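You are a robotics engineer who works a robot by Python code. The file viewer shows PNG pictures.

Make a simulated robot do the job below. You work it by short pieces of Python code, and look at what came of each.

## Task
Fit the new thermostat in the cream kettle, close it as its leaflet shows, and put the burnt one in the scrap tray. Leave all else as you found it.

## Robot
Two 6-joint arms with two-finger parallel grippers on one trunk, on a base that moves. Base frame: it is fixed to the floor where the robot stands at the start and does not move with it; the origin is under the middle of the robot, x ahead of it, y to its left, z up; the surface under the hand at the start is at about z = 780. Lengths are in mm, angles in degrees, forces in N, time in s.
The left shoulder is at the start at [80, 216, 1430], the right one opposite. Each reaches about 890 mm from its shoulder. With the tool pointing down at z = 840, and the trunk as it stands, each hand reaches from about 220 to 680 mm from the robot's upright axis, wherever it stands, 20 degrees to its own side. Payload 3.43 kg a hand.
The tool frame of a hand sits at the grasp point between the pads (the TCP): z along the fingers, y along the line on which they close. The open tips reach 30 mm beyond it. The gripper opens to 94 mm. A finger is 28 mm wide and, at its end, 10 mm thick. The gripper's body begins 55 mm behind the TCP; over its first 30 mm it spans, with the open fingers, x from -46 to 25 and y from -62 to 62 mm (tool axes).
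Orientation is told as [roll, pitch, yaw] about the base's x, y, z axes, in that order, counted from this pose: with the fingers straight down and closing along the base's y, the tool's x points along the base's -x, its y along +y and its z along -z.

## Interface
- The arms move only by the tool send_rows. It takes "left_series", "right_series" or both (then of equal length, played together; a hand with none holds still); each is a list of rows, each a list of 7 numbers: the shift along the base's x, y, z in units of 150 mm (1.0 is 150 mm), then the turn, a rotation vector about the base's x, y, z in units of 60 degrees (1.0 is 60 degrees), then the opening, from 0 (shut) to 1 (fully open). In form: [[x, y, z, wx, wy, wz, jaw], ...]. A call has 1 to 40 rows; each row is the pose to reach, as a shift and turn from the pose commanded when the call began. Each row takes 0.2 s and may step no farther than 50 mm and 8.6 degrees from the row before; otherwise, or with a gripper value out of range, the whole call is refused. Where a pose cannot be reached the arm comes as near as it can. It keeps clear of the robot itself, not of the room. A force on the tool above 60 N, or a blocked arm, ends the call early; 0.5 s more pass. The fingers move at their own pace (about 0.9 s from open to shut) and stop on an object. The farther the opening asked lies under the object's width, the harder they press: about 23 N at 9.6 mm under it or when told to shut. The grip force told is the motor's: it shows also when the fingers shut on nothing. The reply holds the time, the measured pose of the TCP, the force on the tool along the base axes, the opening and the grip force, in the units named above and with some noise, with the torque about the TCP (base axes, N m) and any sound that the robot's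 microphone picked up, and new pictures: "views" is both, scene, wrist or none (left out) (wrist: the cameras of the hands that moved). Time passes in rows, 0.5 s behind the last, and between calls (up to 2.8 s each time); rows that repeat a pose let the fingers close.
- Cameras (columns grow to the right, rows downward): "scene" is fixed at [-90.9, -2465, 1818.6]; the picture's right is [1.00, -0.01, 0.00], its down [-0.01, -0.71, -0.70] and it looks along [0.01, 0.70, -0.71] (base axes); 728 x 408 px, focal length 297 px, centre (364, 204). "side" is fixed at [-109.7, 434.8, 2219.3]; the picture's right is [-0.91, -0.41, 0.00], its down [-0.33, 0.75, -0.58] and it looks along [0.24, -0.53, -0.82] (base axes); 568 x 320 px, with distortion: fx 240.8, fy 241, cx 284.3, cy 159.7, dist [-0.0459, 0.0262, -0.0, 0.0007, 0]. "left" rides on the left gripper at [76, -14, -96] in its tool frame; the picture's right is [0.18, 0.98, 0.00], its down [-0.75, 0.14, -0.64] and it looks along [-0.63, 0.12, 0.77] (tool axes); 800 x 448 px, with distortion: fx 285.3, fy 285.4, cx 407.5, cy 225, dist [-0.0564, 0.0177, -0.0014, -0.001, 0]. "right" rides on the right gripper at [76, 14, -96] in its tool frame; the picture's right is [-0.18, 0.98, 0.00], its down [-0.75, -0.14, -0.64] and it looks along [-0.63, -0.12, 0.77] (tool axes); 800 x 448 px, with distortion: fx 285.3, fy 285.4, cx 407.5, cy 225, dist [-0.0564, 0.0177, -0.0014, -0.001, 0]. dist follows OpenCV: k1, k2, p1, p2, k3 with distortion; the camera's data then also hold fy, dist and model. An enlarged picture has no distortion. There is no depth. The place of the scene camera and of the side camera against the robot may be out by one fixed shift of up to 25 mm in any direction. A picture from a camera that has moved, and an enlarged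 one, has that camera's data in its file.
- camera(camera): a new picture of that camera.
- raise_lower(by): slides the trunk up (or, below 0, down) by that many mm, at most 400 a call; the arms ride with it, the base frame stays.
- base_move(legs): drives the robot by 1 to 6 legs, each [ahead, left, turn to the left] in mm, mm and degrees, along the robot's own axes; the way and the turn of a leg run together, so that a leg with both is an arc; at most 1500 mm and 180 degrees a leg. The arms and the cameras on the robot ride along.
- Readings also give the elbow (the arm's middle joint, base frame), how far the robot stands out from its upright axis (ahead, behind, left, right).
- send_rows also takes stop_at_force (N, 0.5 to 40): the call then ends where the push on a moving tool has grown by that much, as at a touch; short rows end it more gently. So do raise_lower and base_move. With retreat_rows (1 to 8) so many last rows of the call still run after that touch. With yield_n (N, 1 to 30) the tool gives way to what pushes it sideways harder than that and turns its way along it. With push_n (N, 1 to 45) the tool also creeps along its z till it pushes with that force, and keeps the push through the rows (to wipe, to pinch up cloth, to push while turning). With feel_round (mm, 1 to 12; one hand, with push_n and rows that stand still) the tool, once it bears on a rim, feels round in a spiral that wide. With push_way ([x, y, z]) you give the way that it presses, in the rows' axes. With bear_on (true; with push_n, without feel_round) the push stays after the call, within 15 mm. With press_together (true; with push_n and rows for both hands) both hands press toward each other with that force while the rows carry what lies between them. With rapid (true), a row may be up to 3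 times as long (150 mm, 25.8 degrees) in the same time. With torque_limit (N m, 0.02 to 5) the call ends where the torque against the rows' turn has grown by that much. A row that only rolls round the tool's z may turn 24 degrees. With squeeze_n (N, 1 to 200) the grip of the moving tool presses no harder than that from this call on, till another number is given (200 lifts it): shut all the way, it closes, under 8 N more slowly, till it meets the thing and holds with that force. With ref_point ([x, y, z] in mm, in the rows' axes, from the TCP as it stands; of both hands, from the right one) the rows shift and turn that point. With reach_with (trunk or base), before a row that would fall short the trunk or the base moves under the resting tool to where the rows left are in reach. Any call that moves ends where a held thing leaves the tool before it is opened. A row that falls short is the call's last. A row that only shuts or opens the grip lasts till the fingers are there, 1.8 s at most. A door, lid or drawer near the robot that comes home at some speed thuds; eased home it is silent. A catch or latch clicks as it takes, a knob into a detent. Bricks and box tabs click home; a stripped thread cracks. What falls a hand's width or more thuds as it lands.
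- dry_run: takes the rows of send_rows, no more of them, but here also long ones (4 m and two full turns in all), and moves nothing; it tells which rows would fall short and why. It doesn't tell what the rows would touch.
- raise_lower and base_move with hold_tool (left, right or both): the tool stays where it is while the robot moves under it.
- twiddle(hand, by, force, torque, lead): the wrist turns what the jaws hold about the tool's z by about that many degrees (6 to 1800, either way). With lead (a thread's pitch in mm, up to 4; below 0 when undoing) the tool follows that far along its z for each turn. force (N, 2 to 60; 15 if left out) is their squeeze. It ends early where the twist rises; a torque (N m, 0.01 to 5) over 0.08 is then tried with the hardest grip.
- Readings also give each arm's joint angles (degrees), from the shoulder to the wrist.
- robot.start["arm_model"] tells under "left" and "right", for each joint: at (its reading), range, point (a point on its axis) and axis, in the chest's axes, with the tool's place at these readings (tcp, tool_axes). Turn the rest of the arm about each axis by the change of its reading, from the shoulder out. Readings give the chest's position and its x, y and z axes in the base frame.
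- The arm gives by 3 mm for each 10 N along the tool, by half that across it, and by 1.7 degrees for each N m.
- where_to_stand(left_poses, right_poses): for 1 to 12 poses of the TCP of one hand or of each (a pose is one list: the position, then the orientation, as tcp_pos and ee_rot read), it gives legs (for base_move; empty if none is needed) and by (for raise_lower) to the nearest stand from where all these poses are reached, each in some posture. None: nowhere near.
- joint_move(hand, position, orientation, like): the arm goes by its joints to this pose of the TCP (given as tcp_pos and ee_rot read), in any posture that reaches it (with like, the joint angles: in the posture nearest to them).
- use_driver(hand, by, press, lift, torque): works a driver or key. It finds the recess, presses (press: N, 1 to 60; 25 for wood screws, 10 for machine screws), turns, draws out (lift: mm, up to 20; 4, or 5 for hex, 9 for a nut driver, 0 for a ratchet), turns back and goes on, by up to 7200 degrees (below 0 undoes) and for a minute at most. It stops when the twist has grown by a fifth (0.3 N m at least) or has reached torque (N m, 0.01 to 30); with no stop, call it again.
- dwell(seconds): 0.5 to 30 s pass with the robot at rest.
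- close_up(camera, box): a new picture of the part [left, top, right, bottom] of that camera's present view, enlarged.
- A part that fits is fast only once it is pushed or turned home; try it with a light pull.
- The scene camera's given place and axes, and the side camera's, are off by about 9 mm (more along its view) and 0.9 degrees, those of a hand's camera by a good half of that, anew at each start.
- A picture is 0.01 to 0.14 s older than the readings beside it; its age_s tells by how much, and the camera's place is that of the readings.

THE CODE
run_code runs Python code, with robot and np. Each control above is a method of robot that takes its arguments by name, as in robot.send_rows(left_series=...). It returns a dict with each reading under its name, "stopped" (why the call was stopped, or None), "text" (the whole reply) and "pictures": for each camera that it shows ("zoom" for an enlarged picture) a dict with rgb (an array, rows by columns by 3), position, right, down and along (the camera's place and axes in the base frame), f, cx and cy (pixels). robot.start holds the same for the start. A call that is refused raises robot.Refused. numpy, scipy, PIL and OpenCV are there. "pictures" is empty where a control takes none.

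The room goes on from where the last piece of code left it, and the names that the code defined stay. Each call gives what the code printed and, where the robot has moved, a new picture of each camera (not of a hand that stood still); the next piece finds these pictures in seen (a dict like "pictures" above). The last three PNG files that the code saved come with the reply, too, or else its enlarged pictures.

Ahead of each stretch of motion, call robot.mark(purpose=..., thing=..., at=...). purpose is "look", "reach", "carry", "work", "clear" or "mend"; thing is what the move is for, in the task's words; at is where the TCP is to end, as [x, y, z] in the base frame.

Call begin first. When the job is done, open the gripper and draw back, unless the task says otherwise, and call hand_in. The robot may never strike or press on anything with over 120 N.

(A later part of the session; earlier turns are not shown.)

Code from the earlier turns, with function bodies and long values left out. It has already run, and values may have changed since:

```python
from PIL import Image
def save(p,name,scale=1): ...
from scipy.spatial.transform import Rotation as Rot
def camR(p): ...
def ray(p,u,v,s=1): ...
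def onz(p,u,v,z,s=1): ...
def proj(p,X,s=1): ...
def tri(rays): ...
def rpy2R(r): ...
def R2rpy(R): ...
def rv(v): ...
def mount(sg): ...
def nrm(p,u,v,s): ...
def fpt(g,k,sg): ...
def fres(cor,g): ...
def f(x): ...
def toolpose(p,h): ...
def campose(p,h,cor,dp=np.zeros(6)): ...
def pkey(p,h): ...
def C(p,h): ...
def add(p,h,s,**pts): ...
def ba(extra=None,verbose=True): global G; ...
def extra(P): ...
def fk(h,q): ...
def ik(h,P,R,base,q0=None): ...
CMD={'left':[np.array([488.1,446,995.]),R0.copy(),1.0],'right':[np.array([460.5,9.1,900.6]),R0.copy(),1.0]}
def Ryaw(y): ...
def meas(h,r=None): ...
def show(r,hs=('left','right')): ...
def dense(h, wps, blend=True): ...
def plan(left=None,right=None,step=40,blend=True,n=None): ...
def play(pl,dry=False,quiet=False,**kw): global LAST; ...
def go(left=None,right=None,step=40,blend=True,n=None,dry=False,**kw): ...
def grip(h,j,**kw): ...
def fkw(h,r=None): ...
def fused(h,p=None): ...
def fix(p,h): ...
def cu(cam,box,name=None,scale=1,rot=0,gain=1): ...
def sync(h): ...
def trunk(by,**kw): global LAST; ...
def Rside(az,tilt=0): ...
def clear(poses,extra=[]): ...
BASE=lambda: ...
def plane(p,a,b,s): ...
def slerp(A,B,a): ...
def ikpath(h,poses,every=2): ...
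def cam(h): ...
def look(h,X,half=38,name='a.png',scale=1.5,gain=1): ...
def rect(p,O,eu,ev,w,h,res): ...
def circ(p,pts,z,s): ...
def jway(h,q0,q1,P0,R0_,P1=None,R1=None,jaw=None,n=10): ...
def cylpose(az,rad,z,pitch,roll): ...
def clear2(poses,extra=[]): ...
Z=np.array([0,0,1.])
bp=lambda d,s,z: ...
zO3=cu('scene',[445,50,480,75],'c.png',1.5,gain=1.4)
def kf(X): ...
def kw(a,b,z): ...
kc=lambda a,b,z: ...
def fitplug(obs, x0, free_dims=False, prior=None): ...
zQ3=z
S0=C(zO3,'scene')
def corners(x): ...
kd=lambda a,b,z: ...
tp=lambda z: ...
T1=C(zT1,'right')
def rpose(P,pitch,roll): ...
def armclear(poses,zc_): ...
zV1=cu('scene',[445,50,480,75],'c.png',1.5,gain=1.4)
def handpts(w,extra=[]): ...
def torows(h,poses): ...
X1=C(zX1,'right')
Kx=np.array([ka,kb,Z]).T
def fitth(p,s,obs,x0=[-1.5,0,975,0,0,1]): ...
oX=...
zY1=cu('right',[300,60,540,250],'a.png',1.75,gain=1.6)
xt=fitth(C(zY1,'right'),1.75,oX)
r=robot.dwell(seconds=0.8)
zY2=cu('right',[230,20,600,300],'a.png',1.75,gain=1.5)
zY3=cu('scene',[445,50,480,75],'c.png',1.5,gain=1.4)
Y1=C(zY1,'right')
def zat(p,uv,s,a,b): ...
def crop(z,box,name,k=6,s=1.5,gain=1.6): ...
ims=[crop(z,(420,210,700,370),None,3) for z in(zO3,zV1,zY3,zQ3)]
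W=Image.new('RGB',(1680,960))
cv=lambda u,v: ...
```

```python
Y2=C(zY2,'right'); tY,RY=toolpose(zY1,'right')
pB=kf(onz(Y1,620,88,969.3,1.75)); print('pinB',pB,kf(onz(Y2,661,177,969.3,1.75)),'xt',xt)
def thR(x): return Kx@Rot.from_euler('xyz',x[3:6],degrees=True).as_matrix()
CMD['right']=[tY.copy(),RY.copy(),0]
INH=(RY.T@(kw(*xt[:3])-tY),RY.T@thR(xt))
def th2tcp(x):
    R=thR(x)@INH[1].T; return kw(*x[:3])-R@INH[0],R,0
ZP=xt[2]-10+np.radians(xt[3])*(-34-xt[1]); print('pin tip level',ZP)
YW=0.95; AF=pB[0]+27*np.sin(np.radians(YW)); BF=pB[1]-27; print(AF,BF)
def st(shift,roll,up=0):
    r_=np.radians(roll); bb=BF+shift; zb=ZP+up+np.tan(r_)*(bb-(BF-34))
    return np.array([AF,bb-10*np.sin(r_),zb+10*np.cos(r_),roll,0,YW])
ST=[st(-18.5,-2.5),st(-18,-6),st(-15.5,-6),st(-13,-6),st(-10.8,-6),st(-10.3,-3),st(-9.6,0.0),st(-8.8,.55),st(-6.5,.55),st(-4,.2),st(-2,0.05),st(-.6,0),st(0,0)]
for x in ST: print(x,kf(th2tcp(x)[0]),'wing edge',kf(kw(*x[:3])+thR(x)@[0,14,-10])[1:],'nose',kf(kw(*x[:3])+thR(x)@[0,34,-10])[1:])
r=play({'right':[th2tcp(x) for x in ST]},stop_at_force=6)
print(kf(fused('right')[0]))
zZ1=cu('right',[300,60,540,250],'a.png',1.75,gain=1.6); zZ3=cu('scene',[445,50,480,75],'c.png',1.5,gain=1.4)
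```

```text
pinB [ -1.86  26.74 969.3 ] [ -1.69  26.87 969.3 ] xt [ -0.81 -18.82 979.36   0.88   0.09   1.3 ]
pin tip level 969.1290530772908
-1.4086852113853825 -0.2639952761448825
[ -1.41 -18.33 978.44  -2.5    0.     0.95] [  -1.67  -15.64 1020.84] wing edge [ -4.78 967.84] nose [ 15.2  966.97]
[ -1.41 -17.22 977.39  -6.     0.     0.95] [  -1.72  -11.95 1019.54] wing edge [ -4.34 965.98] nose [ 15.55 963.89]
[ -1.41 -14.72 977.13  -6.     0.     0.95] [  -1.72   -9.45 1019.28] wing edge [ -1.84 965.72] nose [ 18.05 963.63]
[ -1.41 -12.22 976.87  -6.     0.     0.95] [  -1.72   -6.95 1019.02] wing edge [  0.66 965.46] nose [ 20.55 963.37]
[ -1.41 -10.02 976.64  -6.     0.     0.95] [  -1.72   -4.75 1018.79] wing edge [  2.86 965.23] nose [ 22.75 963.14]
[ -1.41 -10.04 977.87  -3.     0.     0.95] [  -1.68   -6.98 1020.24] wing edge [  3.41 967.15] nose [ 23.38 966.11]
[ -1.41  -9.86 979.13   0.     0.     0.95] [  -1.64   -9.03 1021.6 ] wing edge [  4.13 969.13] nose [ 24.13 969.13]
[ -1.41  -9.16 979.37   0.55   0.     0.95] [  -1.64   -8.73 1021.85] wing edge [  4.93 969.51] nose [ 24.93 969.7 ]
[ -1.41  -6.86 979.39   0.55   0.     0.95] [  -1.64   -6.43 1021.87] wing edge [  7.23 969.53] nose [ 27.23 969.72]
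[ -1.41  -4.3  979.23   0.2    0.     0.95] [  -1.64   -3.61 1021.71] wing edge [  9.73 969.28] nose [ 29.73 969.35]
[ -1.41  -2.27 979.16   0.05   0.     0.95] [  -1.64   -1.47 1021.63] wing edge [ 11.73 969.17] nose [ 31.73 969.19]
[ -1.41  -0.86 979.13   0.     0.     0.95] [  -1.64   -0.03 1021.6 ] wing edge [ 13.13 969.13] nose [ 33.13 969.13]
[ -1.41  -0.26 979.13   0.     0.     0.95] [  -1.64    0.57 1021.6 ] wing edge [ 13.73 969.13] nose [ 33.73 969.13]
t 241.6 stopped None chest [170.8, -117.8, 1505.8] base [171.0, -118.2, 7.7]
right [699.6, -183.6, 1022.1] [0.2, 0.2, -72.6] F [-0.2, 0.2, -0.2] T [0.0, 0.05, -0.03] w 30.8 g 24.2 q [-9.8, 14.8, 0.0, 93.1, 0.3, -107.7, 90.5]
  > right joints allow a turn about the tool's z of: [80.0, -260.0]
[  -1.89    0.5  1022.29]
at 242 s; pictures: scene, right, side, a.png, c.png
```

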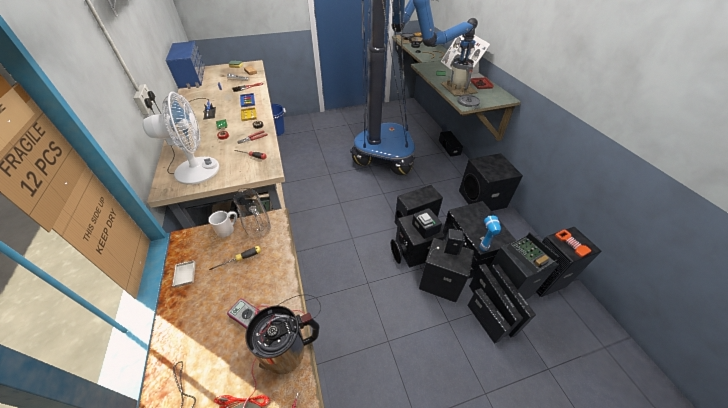

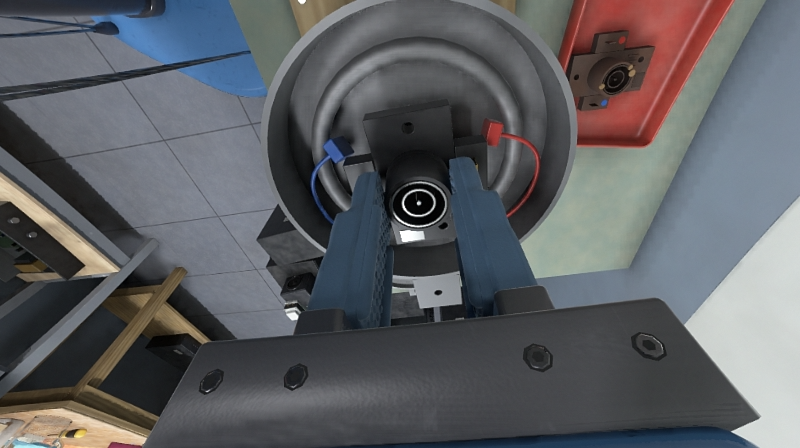

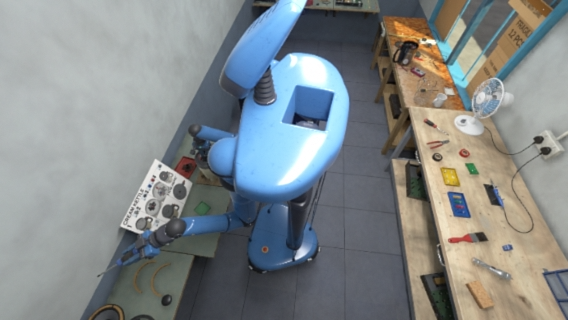

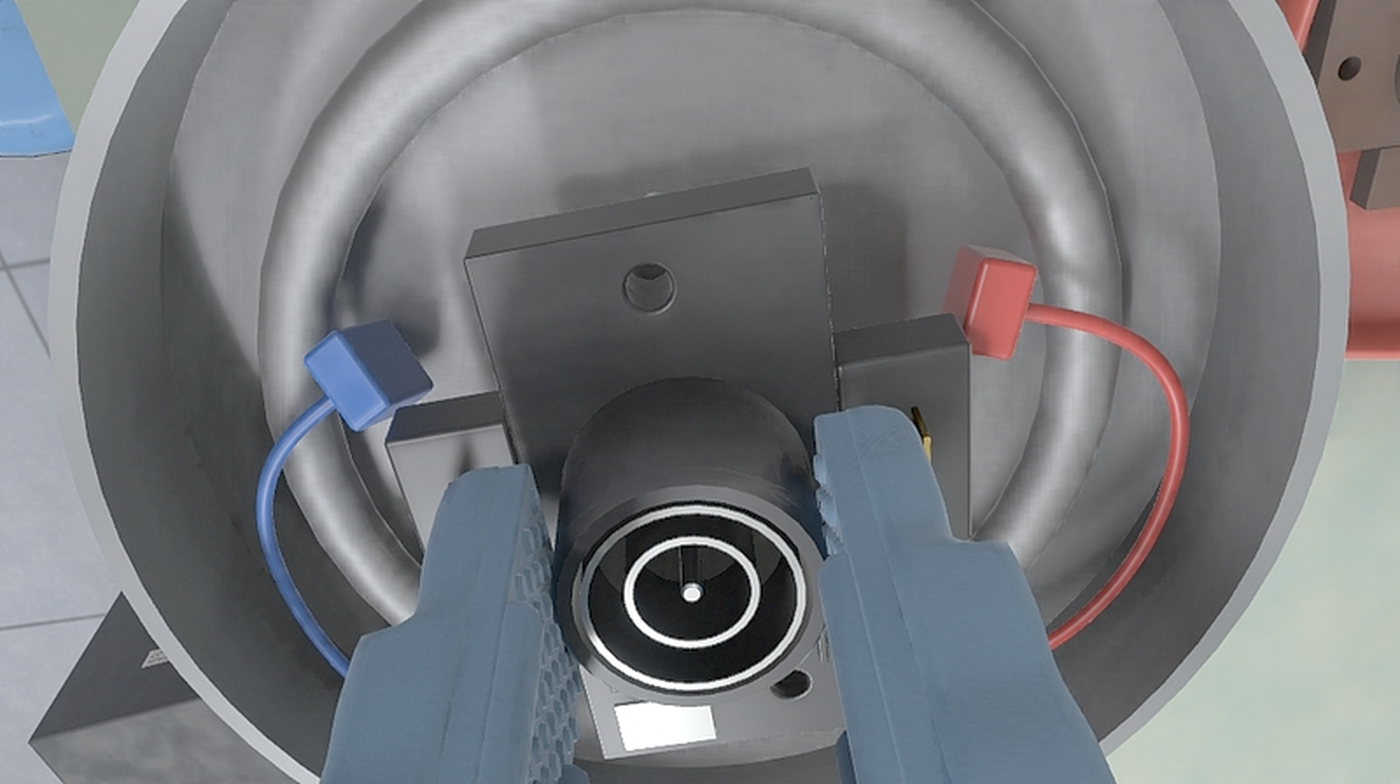

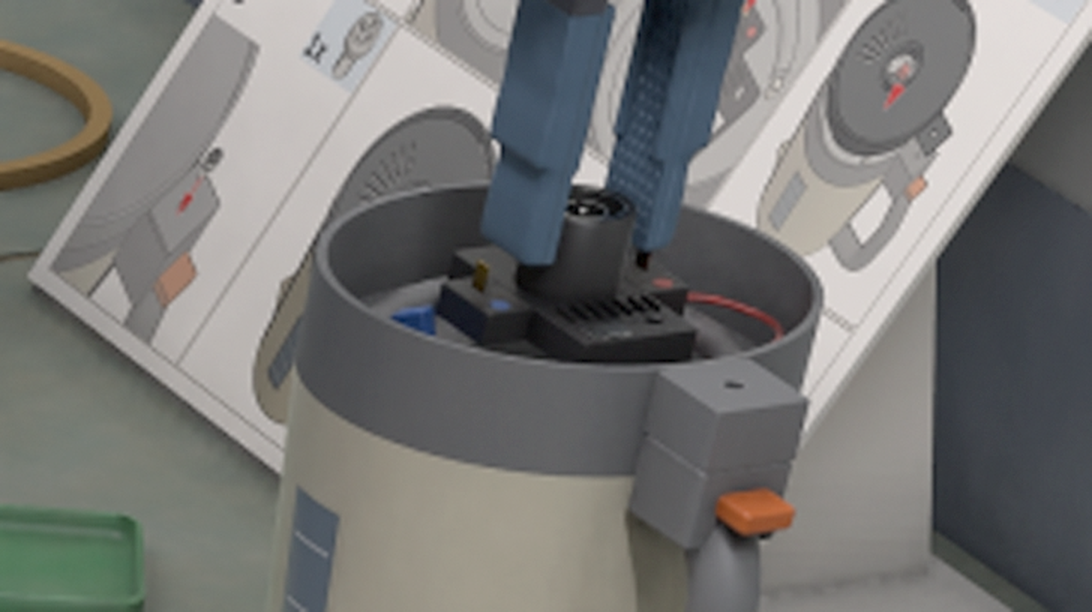

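```python
Z1=C(zZ1,'right'); xt2=fitth(Z1,1.75,oX)
xb=fitplug([(Z1,1.75,[(-1,1,1,302,362),(1,1,1,336,329),(1,-1,1,393,405),(-1,-1,1,355,434),(1,1,-1,390,319),(1,-1,-1,435,386)])],[-42,12,962,0,0,25],prior=lambda x:[(x[2]-962.8)/.4]); print(corners(xb))
xr=fitplug([(Z1,1.75,[(-1,1,1,984,255),(1,1,1,1038,265),(1,-1,1,1010,361),(-1,1,-1,963,244),(-1,-1,-1,942,320)])],[42,12,962,0,0,-25],prior=lambda x:[(x[2]-962.8)/.4]); print(corners(xr))
print('wing corners',kf(kw(*xt2[:3])+thR(xt2)@[36,14,-10]),kf(kw(*xt2[:3])+thR(xt2)@[-36,14,-10]))
print('pin base front',kf(onz(Z1,653,192,953.3,1.75)),kf(onz(Y1,622,40,953.3,1.75)),'hole B',kf(kw(*xt2[:3])+thR(xt2)@[0,27,-10]))
```

```text
[ -1.79  -0.13 979.76   0.29   0.21   0.84] +- [0.04 0.07 0.14 0.15 0.18 0.07] res 2.3
[-41.93  14.82 962.59 -20.94  -0.2   28.72] +- [0.15 0.18 0.39 0.7  0.81 0.85] res 2.1
[[-41.01   6.1  957.54]
 [-46.15  15.53 953.42]
 [-35.04   9.37 957.56]
 [-40.19  18.79 953.45]
 [-43.66  10.84 971.73]
 [-48.81  20.27 967.62]
 [-37.7   14.11 971.75]
 [-42.85  23.54 967.64]]
[ 39.42  12.14 962.56  -9.9   -6.82 -16.73] +- [0.13 0.19 0.39 0.65 0.74 0.8 ] res 4.0
[[ 34.92   6.21 955.7 ]
 [ 38.41  17.   953.74]
 [ 41.39   4.27 956.51]
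 [ 44.87  15.05 954.54]
 [ 33.97   9.23 970.57]
 [ 37.46  20.01 968.6 ]
 [ 40.44   7.29 971.37]
 [ 43.92  18.07 969.41]]
wing corners [ 33.96  14.44 969.7 ] [-38.03  13.39 969.96]
pin base front [ -1.31  29.28 953.3 ] [ -1.56  28.67 953.3 ] hole B [ -2.22  26.91 969.9 ]
at 242 s; pictures: none, as the robot has not moved
```

```python
P,R,_=CMD['right']; P=P+kd(.4,.2,0)
r=play({'right':[(P-Z*dz,R,0) for dz in(1.5,3,4.5,6,7.5,9,10.5,12,13,14,15,16,17)]},stop_at_force=5)
print(kf(fused('right')[0]))
zZ2=cu('right',[300,60,540,250],'a.png',1.75,gain=1.6)
```

```text
(CMD reset to measured)
t 244.2 stopped stopped in row 9 (right hand): the force on the tool changed by as much as was asked; the commanded pose now lies on the row's line, as far along as the tool got chest [170.6, -117.9, 1505.7] base [170.9, -118.2, 7.7]
right [701.9, -183.7, 1013.5] [0.2, 0.1, -72.6] F [-0.4, -0.5, -0.7] T [-0.02, 0.03, 0.01] w 30.8 g 23.0 q [-9.9, 14.8, 0.0, 91.5, 0.3, -106.2, 90.4]
  > right joints allow a turn about the tool's z of: [80.0, -260.0]
  > stopped in row 9 (right hand): the force on the tool changed by as much as was asked; the commanded pose now lies on the row's line, as far along as the tool got
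[  -0.31    0.72 1013.63]
at 244 s; pictures: scene, right, side, a.png
```

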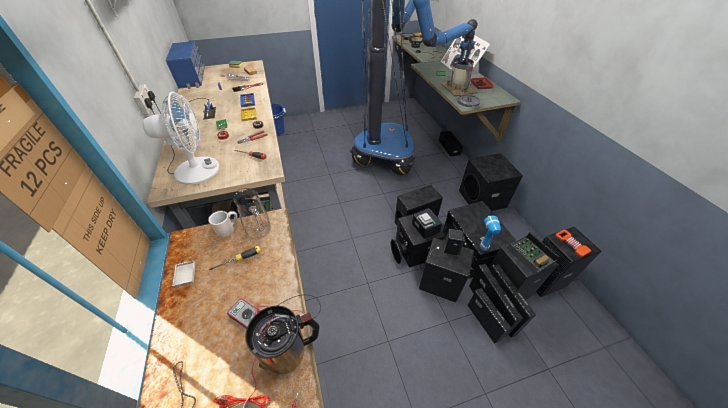

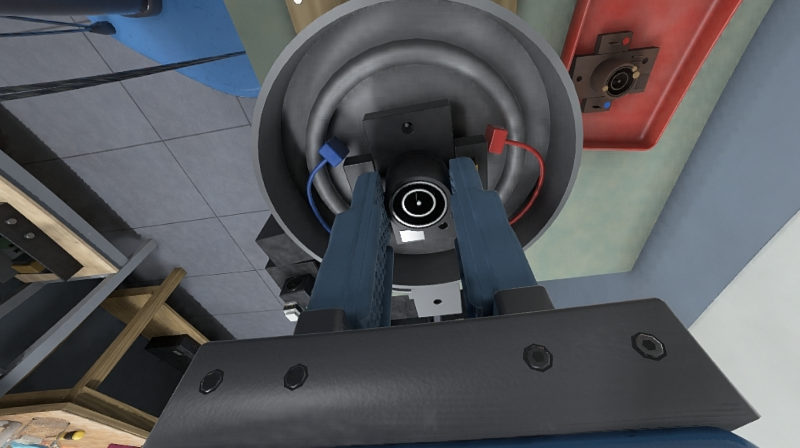

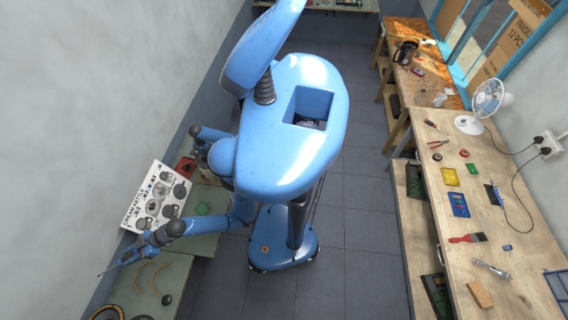

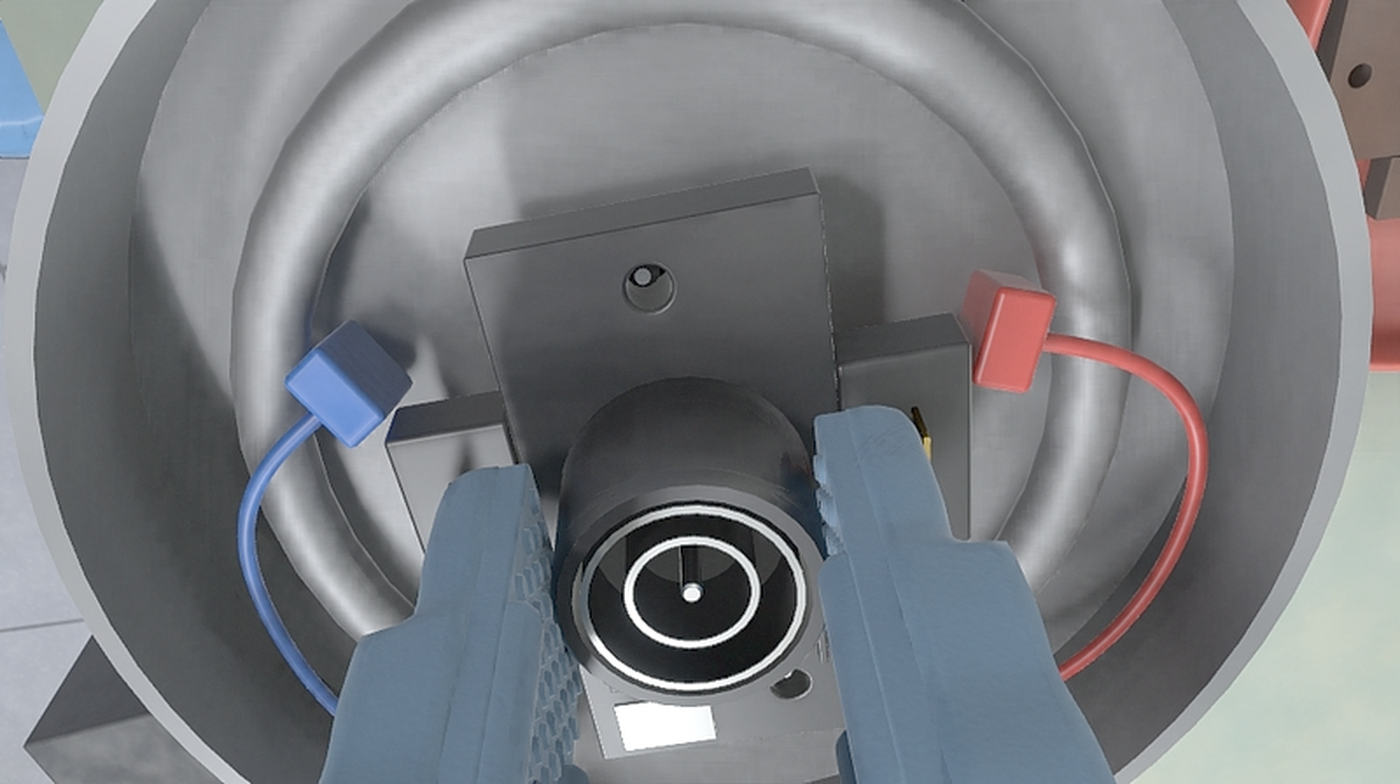

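```python
Z2=C(zZ2,'right'); xt3=fitth(Z2,1.75,oX)
zZ4=cu('right',[305,125,385,185],'a.png',1.75,gain=1.8)
zZ5=cu('right',[450,110,530,170],'b.png',1.75,gain=1.8)
def floorprior(x): return [(corners(x)[:,2].min()-953.4)/.3]
xb=fitplug([(Z2,1.75,[(-1,1,1,284,381),(1,1,1,318,347),(1,-1,1,387,415),(-1,-1,1,352,448),(1,1,-1,352,319),(1,-1,-1,413,380)])],[-42,12,962,0,0,25],prior=floorprior); print(corners(xb))
xr=fitplug([(Z2,1.75,[(-1,1,1,999,286),(1,1,1,1057,293),(1,-1,1,1030,395),(-1,-1,1,973,384),(-1,1,-1,975,269)])],[42,12,962,0,0,-25],prior=lambda x:[(x[2]-962.8)/.4]); print(corners(xr))
print('wing corners',kf(kw(*xt3[:3])+thR(xt3)@[36,14,-10]),kf(kw(*xt3[:3])+thR(xt3)@[-36,14,-10]))
print('pinB',kf(onz(Z2,642,276,969.2,1.75)),'hole B',kf(kw(*xt3[:3])+thR(xt3)@[0,27,-2]))
```

```text
[ -0.25   0.05 971.15   0.24   0.23   0.93] +- [0.04 0.07 0.14 0.15 0.18 0.07] res 2.3
[-40.82  17.59 961.76  -8.57   4.93  32.15] +- [0.14 0.15 0.3  0.62 0.74 0.79] res 1.9
[[-40.54   9.71 955.42]
 [-46.72  19.26 953.72]
 [-34.81  13.32 954.84]
 [-40.98  22.87 953.13]
 [-40.65  12.32 970.4 ]
 [-46.83  21.87 968.69]
 [-34.92  15.92 969.81]
 [-41.09  25.47 968.11]]
[ 40.76  11.82 962.81 -12.49  -5.91 -15.49] +- [0.15 0.2  0.39 0.79 0.82 0.86] res 1.0
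[[ 36.17   5.56 956.32]
 [ 39.42  16.31 953.84]
 [ 42.69   3.75 957.02]
 [ 45.94  14.51 954.54]
 [ 35.58   9.14 971.08]
 [ 38.82  19.89 968.6 ]
 [ 42.1    7.33 971.78]
 [ 45.34  18.08 969.31]]
wing corners [ 35.48  14.67 961.06] [-36.51  13.51 961.36]
pinB [ -1.48  27.73 969.2 ] hole B [ -0.69  27.05 969.26]
at 244 s; pictures: a.png, b.png
```

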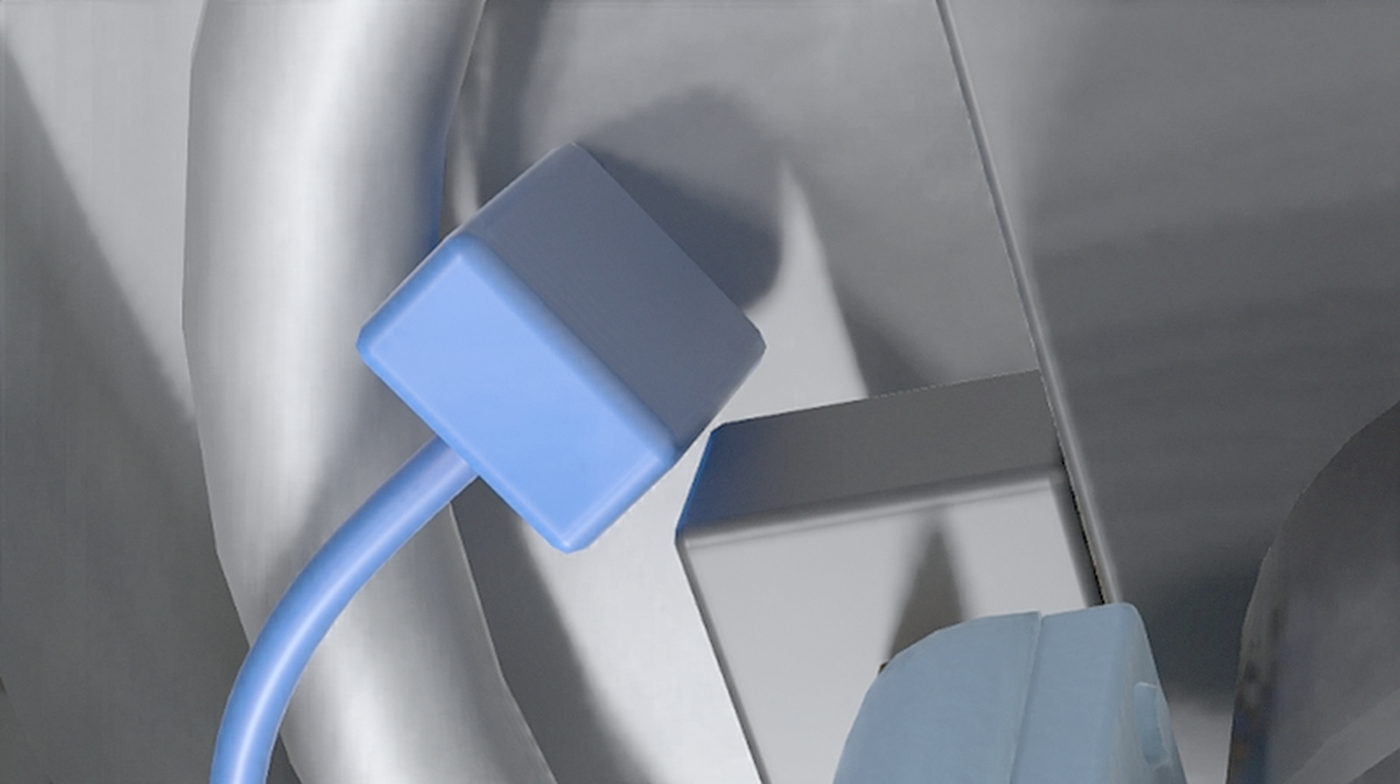

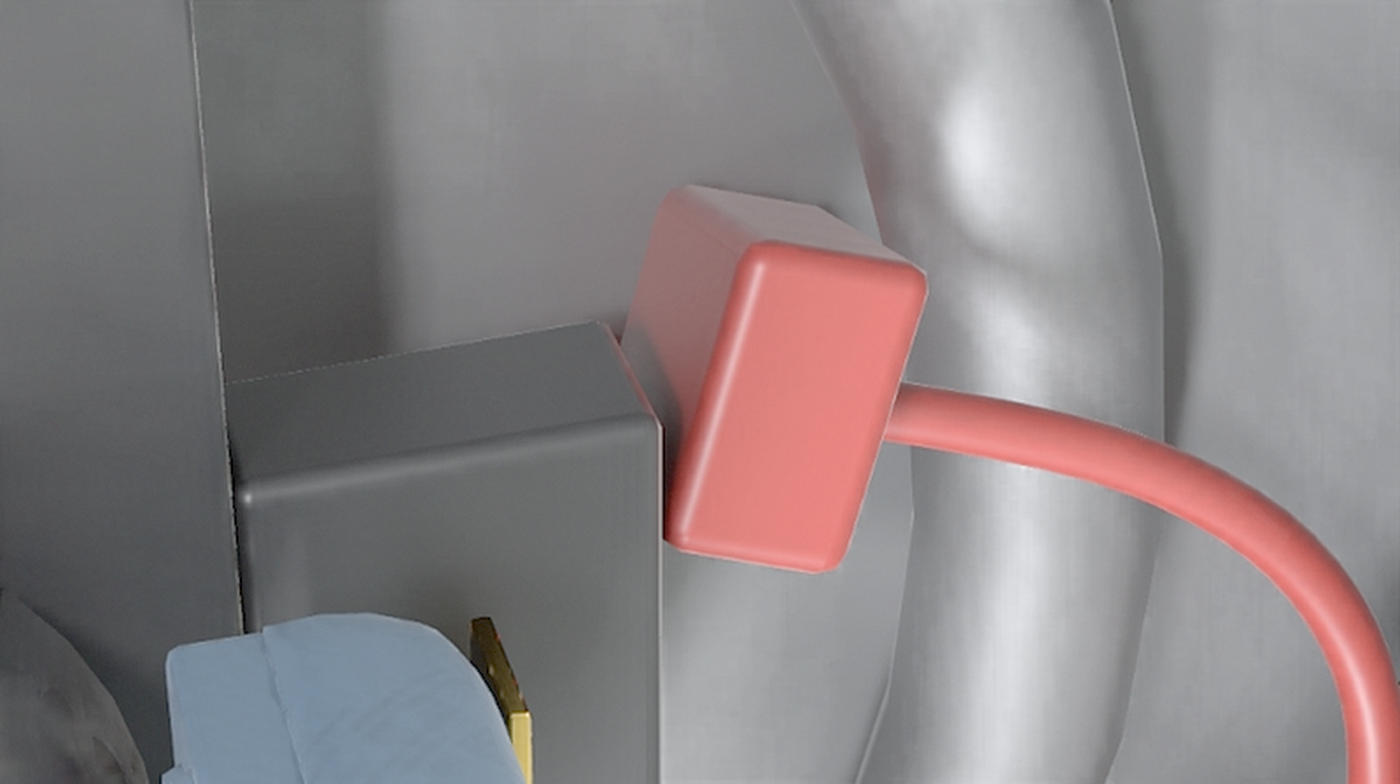

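```python
sync('right'); P,R,_=CMD['right']; P=P+kd(-.6,.4,0)
robot.mark(purpose='work',thing='new thermostat (press home)',at=(P-Z*8).tolist())
r=play({'right':[(P-Z*dz,R,0) for dz in(1,2,3,4,5,6,7,8,9,10,11,12)]},stop_at_force=14)
print(kf(fused('right')[0]))
zZ6=cu('right',[300,60,540,250],'a.png',1.75,gain=1.6)
```

```text
sync right [ 701.76 -183.51 1013.63] [  0.13   0.22 -72.59] | meas [ 701.9 -183.7 1013.5] fk [ 701.58 -183.9  1013.61]
t 246.8 stopped None chest [170.2, -118.2, 1505.8] base [171.0, -118.2, 7.7]
right [702.0, -184.6, 1006.4] [0.3, -0.2, -72.6] F [3.2, -2.8, 9.5] T [-0.14, 0.06, 0.05] w 30.8 g 22.9 q [-10.2, 14.5, 0.0, 90.5, -0.3, -104.8, 90.6]
  > right joints allow a turn about the tool's z of: [80.0, -260.0]
[  -1.15    0.47 1006.4 ]
at 247 s; pictures: scene, right, side, a.png
```

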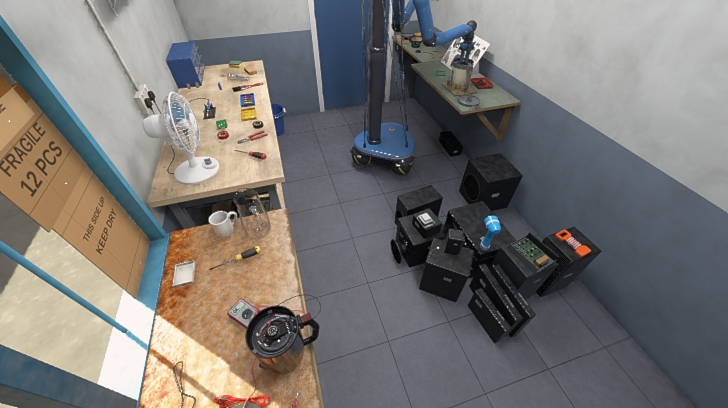

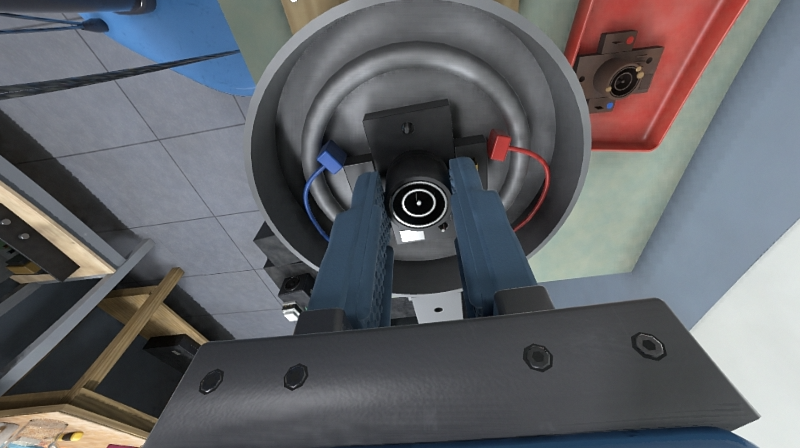

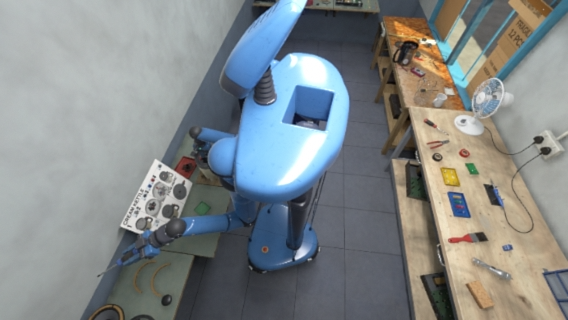

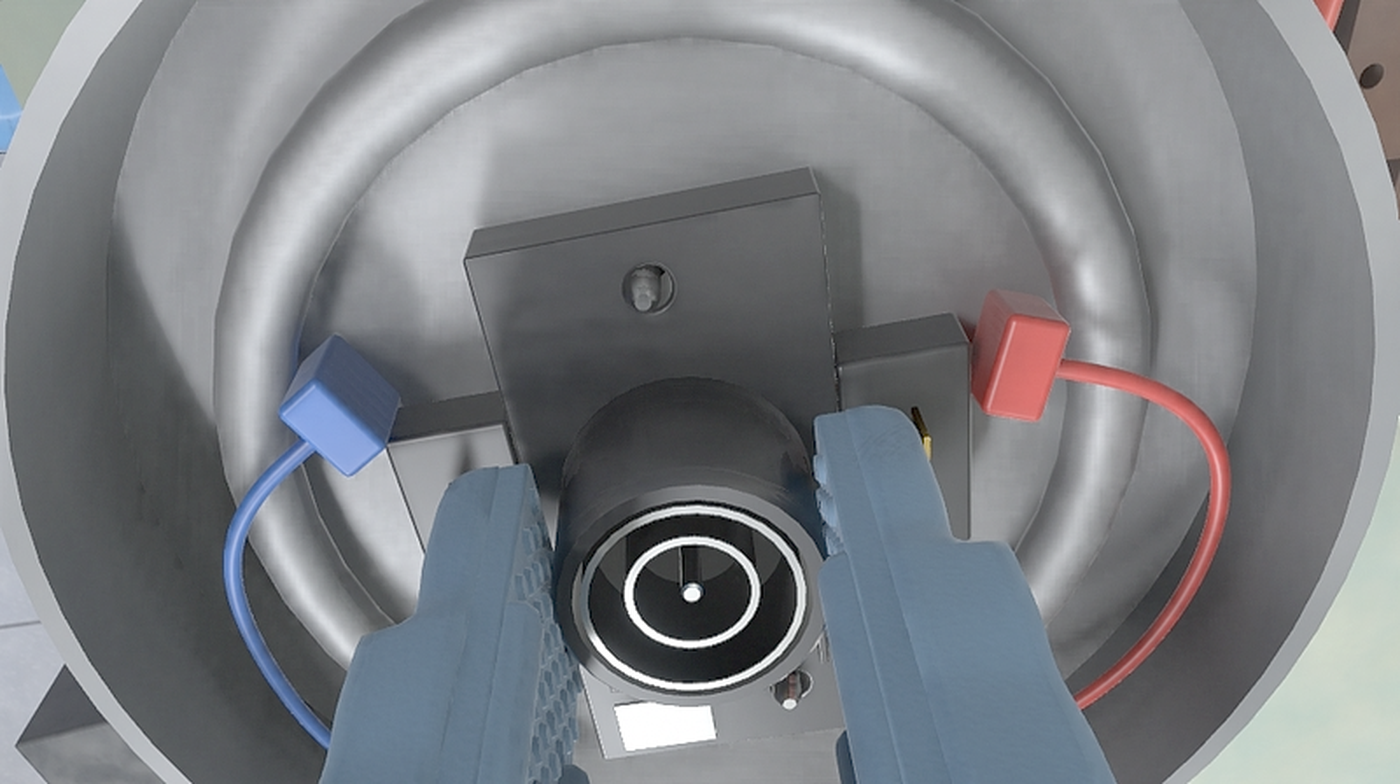

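```python
P,R,_=CMD['right']
r=play({'right':[(P-Z*dz,R,0) for dz in(1,2,3,4,4,4)]},stop_at_force=15)
print(kf(fused('right')[0]))
zZ7=cu('right',[300,60,540,250],'a.png',1.75,gain=1.6); zZ8=cu('right',[305,125,385,185],'b.png',1.75,gain=1.8); zZ9=cu('scene',[445,50,480,75],'c.png',1.5,gain=1.4)
```

```text
t 248.2 stopped None chest [167.8, -117.8, 1506.7] base [170.9, -118.2, 7.7]
right [700.8, -184.0, 1004.5] [0.5, -0.2, -72.6] F [-0.8, -1.7, 17.9] T [-0.03, 0.09, -0.01] w 30.8 g 23.1 q [-10.1, 14.5, 0.0, 90.3, -0.1, -104.4, 90.6]
  > left_mean force: [0.19, 0.25, -0.43]
  > right_mean force: [0.01, -1.86, 16.93]
  > right joints allow a turn about the tool's z of: [80.0, -260.0]
  > heard: snap
[  -1.72    1.34 1005.95]
at 248 s; pictures: scene, side, a.png, b.png, c.png
```

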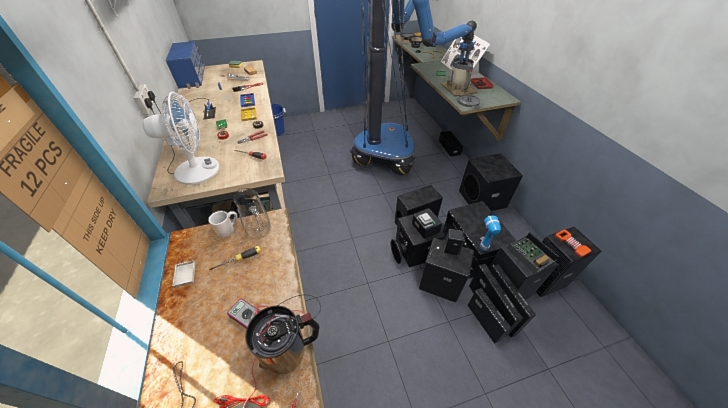

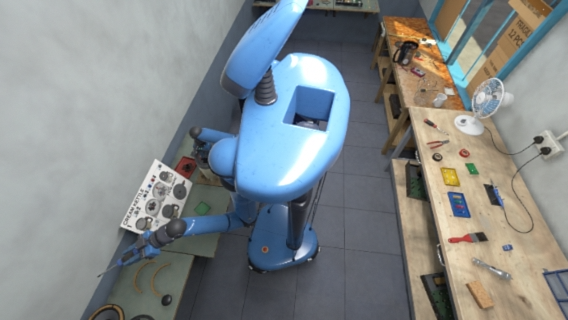

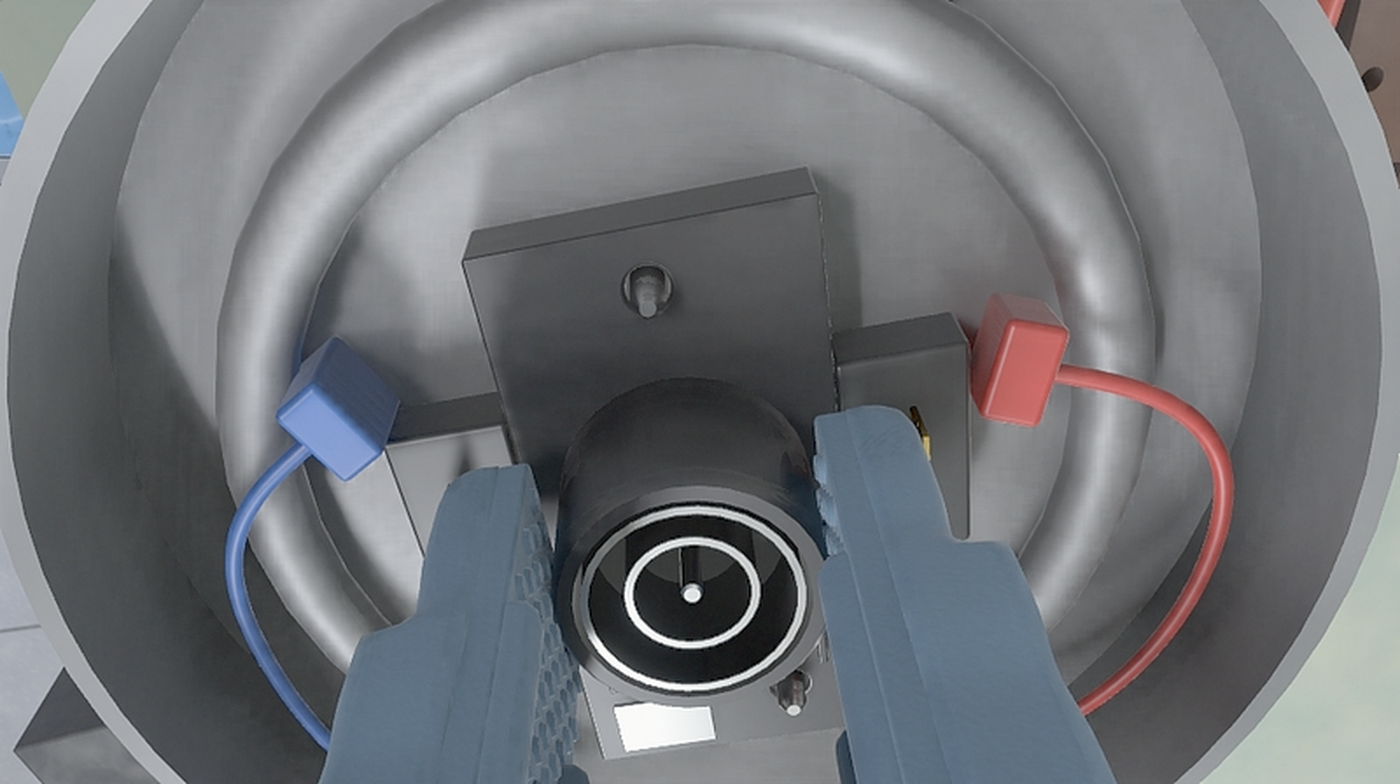

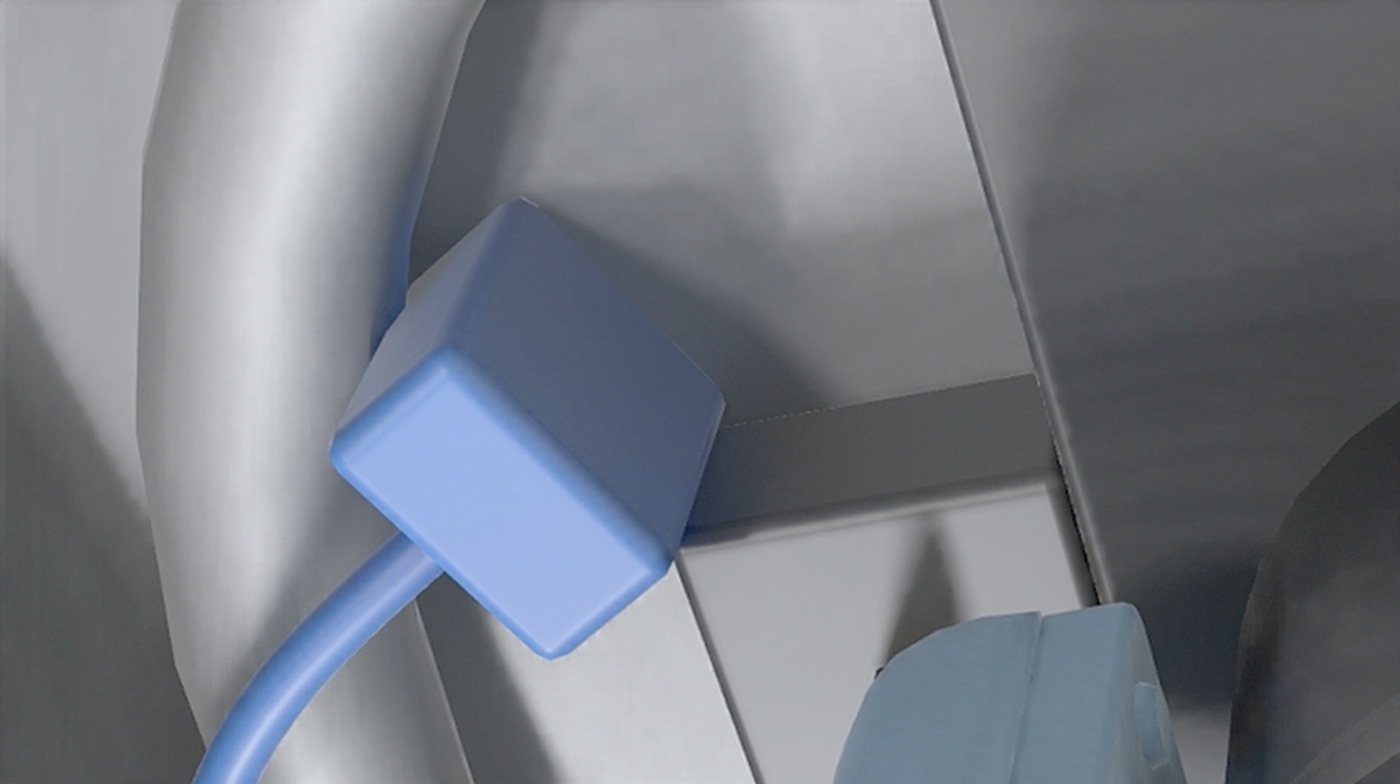

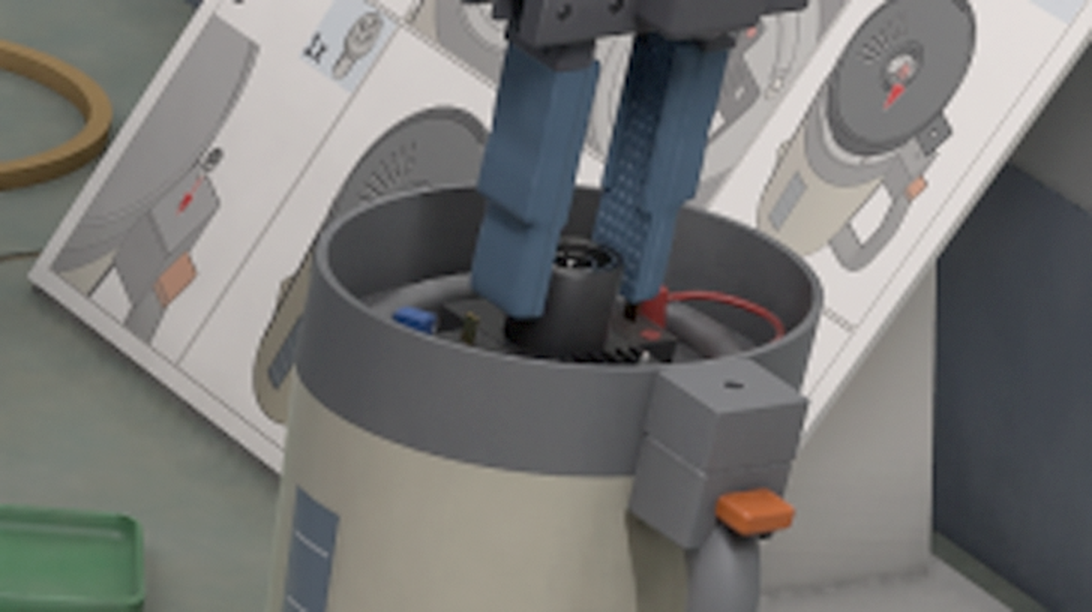

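```python
P,R,_=CMD['right']
robot.mark(purpose='work',thing='new thermostat (light pull to check)',at=(P+Z*9).tolist())
r=play({'right':[(P+Z*dz,R,0) for dz in(3,6,8,9,9,9,9)]})
print(kf(fused('right')[0]))
zAA=cu('right',[300,60,540,250],'a.png',1.75,gain=1.6)
```

```text
t 249.7 stopped None chest [170.8, -117.7, 1505.5] base [171.0, -118.2, 7.7]
right [700.7, -184.0, 1004.5] [0.5, -0.1, -72.6] F [1.2, -0.9, -1.1] T [-0.03, -0.16, 0.0] w 30.8 g 23.0 q [-10.2, 14.2, 0.0, 91.0, -0.2, -104.6, 90.6]
  > left_mean force: [-0.43, -0.41, -1.28]
  > right_mean force: [1.86, -0.16, -2.06]
  > right joints allow a turn about the tool's z of: [80.0, -260.0]
[  -1.5     1.35 1005.56]
at 250 s; pictures: scene, side, a.png
```

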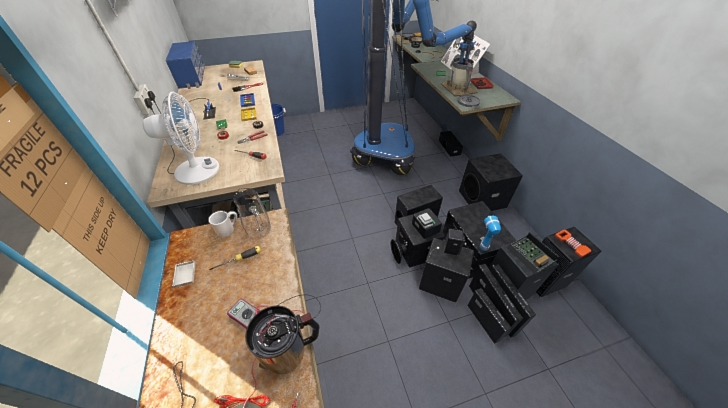

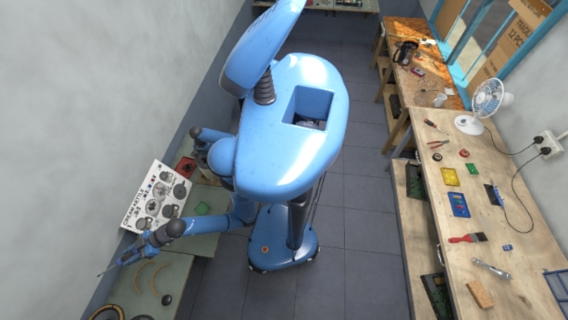

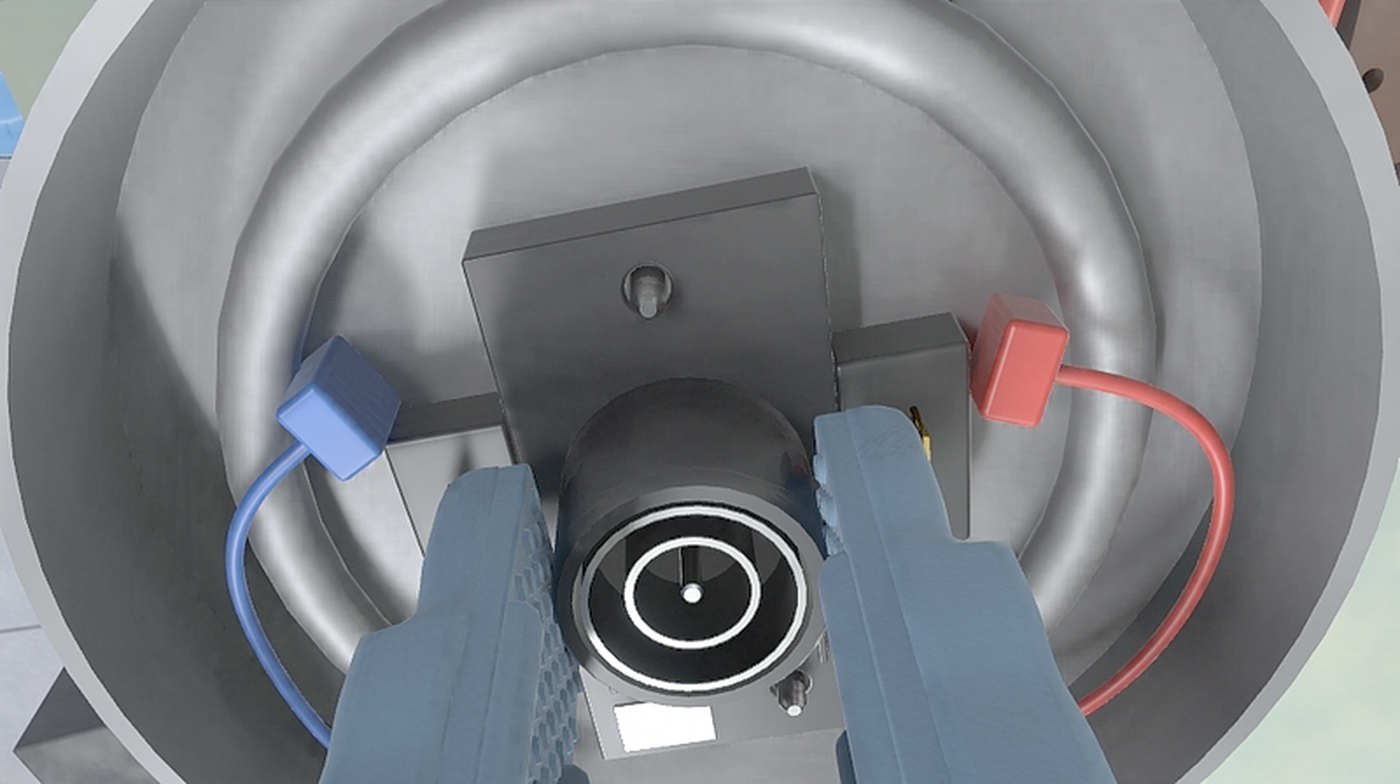

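```python
AA=C(zAA,'right'); Z8=C(cu('right',[305,125,385,185]),'right')
oA=dict(pin=(692,594),hB=(647.5,289),c3=(462,261),c4=(819,193),c3b=(470,233),c4b=(807,167),rw=(969,341),bw=(385,444),rwb=(951,311),l1=(716,738),l2=(623,751),l3=(614,706))
xT=fitth(AA,1.75,oA)
FL=xT[2]-10
xb=fitplug([(Z8,1.75,[(-1,1,1,327,449),(1,1,1,446,355),(1,-1,1,682,563),(-1,-1,1,550,665),(1,1,-1,521,193),(1,-1,-1,729,400)])],[-42,18,962,0,0,30],prior=lambda x:[(corners(x)[:,2].min()-FL)/.2]); print(corners(xb))
xr=fitplug([(AA,1.75,[(-1,1,1,1008,316),(1,1,1,1071,324),(1,-1,1,1038,428),(-1,-1,1,981,417),(-1,1,-1,991,293)])],[42,12,962,0,0,-25],prior=lambda x:[(corners(x)[:,2].min()-FL-.5)/.4]); print(corners(xr))
def relT(x,xT):
    RT_=Rot.from_euler('z',xT[5],degrees=True); return np.r_[RT_.inv().apply(x[:3]-xT[:3]),(RT_.inv()*Rot.from_euler('xyz',x[3:],degrees=True)).as_euler('xyz',degrees=True)]
rb=relT(xb,xT); rr=relT(xr,xT); print(rb,rr)
def grasp_opts(x,sg):
    c=corners(x); top=c[4:,:2]; mid=(c[4:]*.62+c[:4]*.38)[:,:2]; pts=np.r_[top,mid]; tab=np.array([[sg*29.5,b] for b in np.linspace(1,7,7)])
    for yaw in range(-5,40,5):
        y=np.radians(-sg*yaw); u=sg*np.array([np.cos(y),np.sin(y)]); v=np.array([-np.sin(y),np.cos(y)])
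        vc=((pts@v).max()+(pts@v).min())/2; hw=((pts@v).max()-(pts@v).min())/2; uc=(pts@u).mean(); best=None
        for k in np.arange(2.5,10.1,.5):
            for g in(1.5,2,2.5,3):
                T=u*(uc+k)+v*vc; l=np.c_[(tab-T)@u,(tab-T)@v]
                dt=np.hypot(np.maximum(np.abs(l[:,0])-14,0),np.maximum(np.abs(np.abs(l[:,1])-(hw+g+5))-5,0)).min()
                dw=72.8-max(np.linalg.norm(T+14*u+s*(hw+g+10)*v) for s in(-1,1)); m=min(dt,dw,g)
                if best is None or m>best[0]+1e-6: best=(m,k,g,dt,dw,2*hw,*T)
        print(yaw,np.array(best))
grasp_opts(rb,-1); grasp_opts(rr,1)
```

```text
[ -1.27   0.37 963.1    0.07   0.09   1.12] +- [0.04 0.08 0.15 0.15 0.19 0.08] res 2.7
[-41.74  17.62 960.03  -0.33   3.03  28.61] +- [0.07 0.08 0.18 0.19 0.23 0.25] res 7.8
[[-42.3   10.72 952.65]
 [-47.81  20.81 952.59]
 [-36.34  13.97 952.29]
 [-41.85  24.06 952.23]
 [-41.64  11.18 967.83]
 [-47.15  21.27 967.77]
 [-35.68  14.43 967.47]
 [-41.19  24.53 967.41]]
[ 39.58  11.86 962.62 -11.19  -9.74 -15.27] +- [0.15 0.21 0.4  0.77 0.79 0.82] res 0.9
[[ 35.5    5.6  955.8 ]
 [ 38.84  16.38 953.6 ]
 [ 41.97   3.83 956.95]
 [ 45.3   14.62 954.75]
 [ 33.85   9.11 970.5 ]
 [ 37.18  19.89 968.3 ]
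 [ 40.31   7.34 971.65]
 [ 43.65  18.13 969.45]]
[-40.13  18.04  -3.06  -0.33   3.03  27.49] [ 41.07  10.69  -0.47 -11.19  -9.74 -16.38]
-5 [  2.85   5.5    3.     2.85   2.9   13.54 -45.4   18.66]
0 [  2.15   6.     2.5    2.42   2.15  13.5  -45.92  18.18]
5 [  1.5    7.     1.5    1.88   1.5   13.37 -46.89  17.57]
10 [  0.94   7.5    1.5    0.95   0.94  13.13 -47.3   16.87]
15 [  0.19   8.5    1.5    0.57   0.19  12.79 -48.13  15.98]
20 [  0.     2.5    1.5    0.     4.77  12.36 -42.27  17.32]
25 [  0.     2.5    1.5    0.     4.97  11.83 -42.18  17.12]
30 [  0.     2.5    1.5    0.     5.11  11.81 -42.08  16.93]
35 [  0.     2.5    1.5    0.     5.15  12.3  -41.97  16.74]
-5 [ 3.    5.5   3.    3.49  5.6  14.2  46.05 12.27]
0 [ 3.    6.    3.    3.07  4.4  13.95 46.57 11.79]
5 [ 2.96  7.    3.    3.09  2.96 13.6  47.55 11.18]
10 [ 2.43  7.5   2.5   2.53  2.43 13.14 47.96 10.49]
15 [ 1.9   8.    2.    1.9   2.13 12.57 48.3   9.72]
20 [ 1.42  9.    1.5   1.72  1.42 12.76 49.03  8.71]
25 [ 0.93  9.5   1.5   0.98  0.93 13.18 49.18  7.77]
30 [ 0.2  10.    1.5   0.2   0.62 13.49 49.23  6.79]
35 [ 0.    2.5   1.5   0.    5.89 13.71 42.62 10.35]
at 250 s; pictures: 284_zoom.png
```

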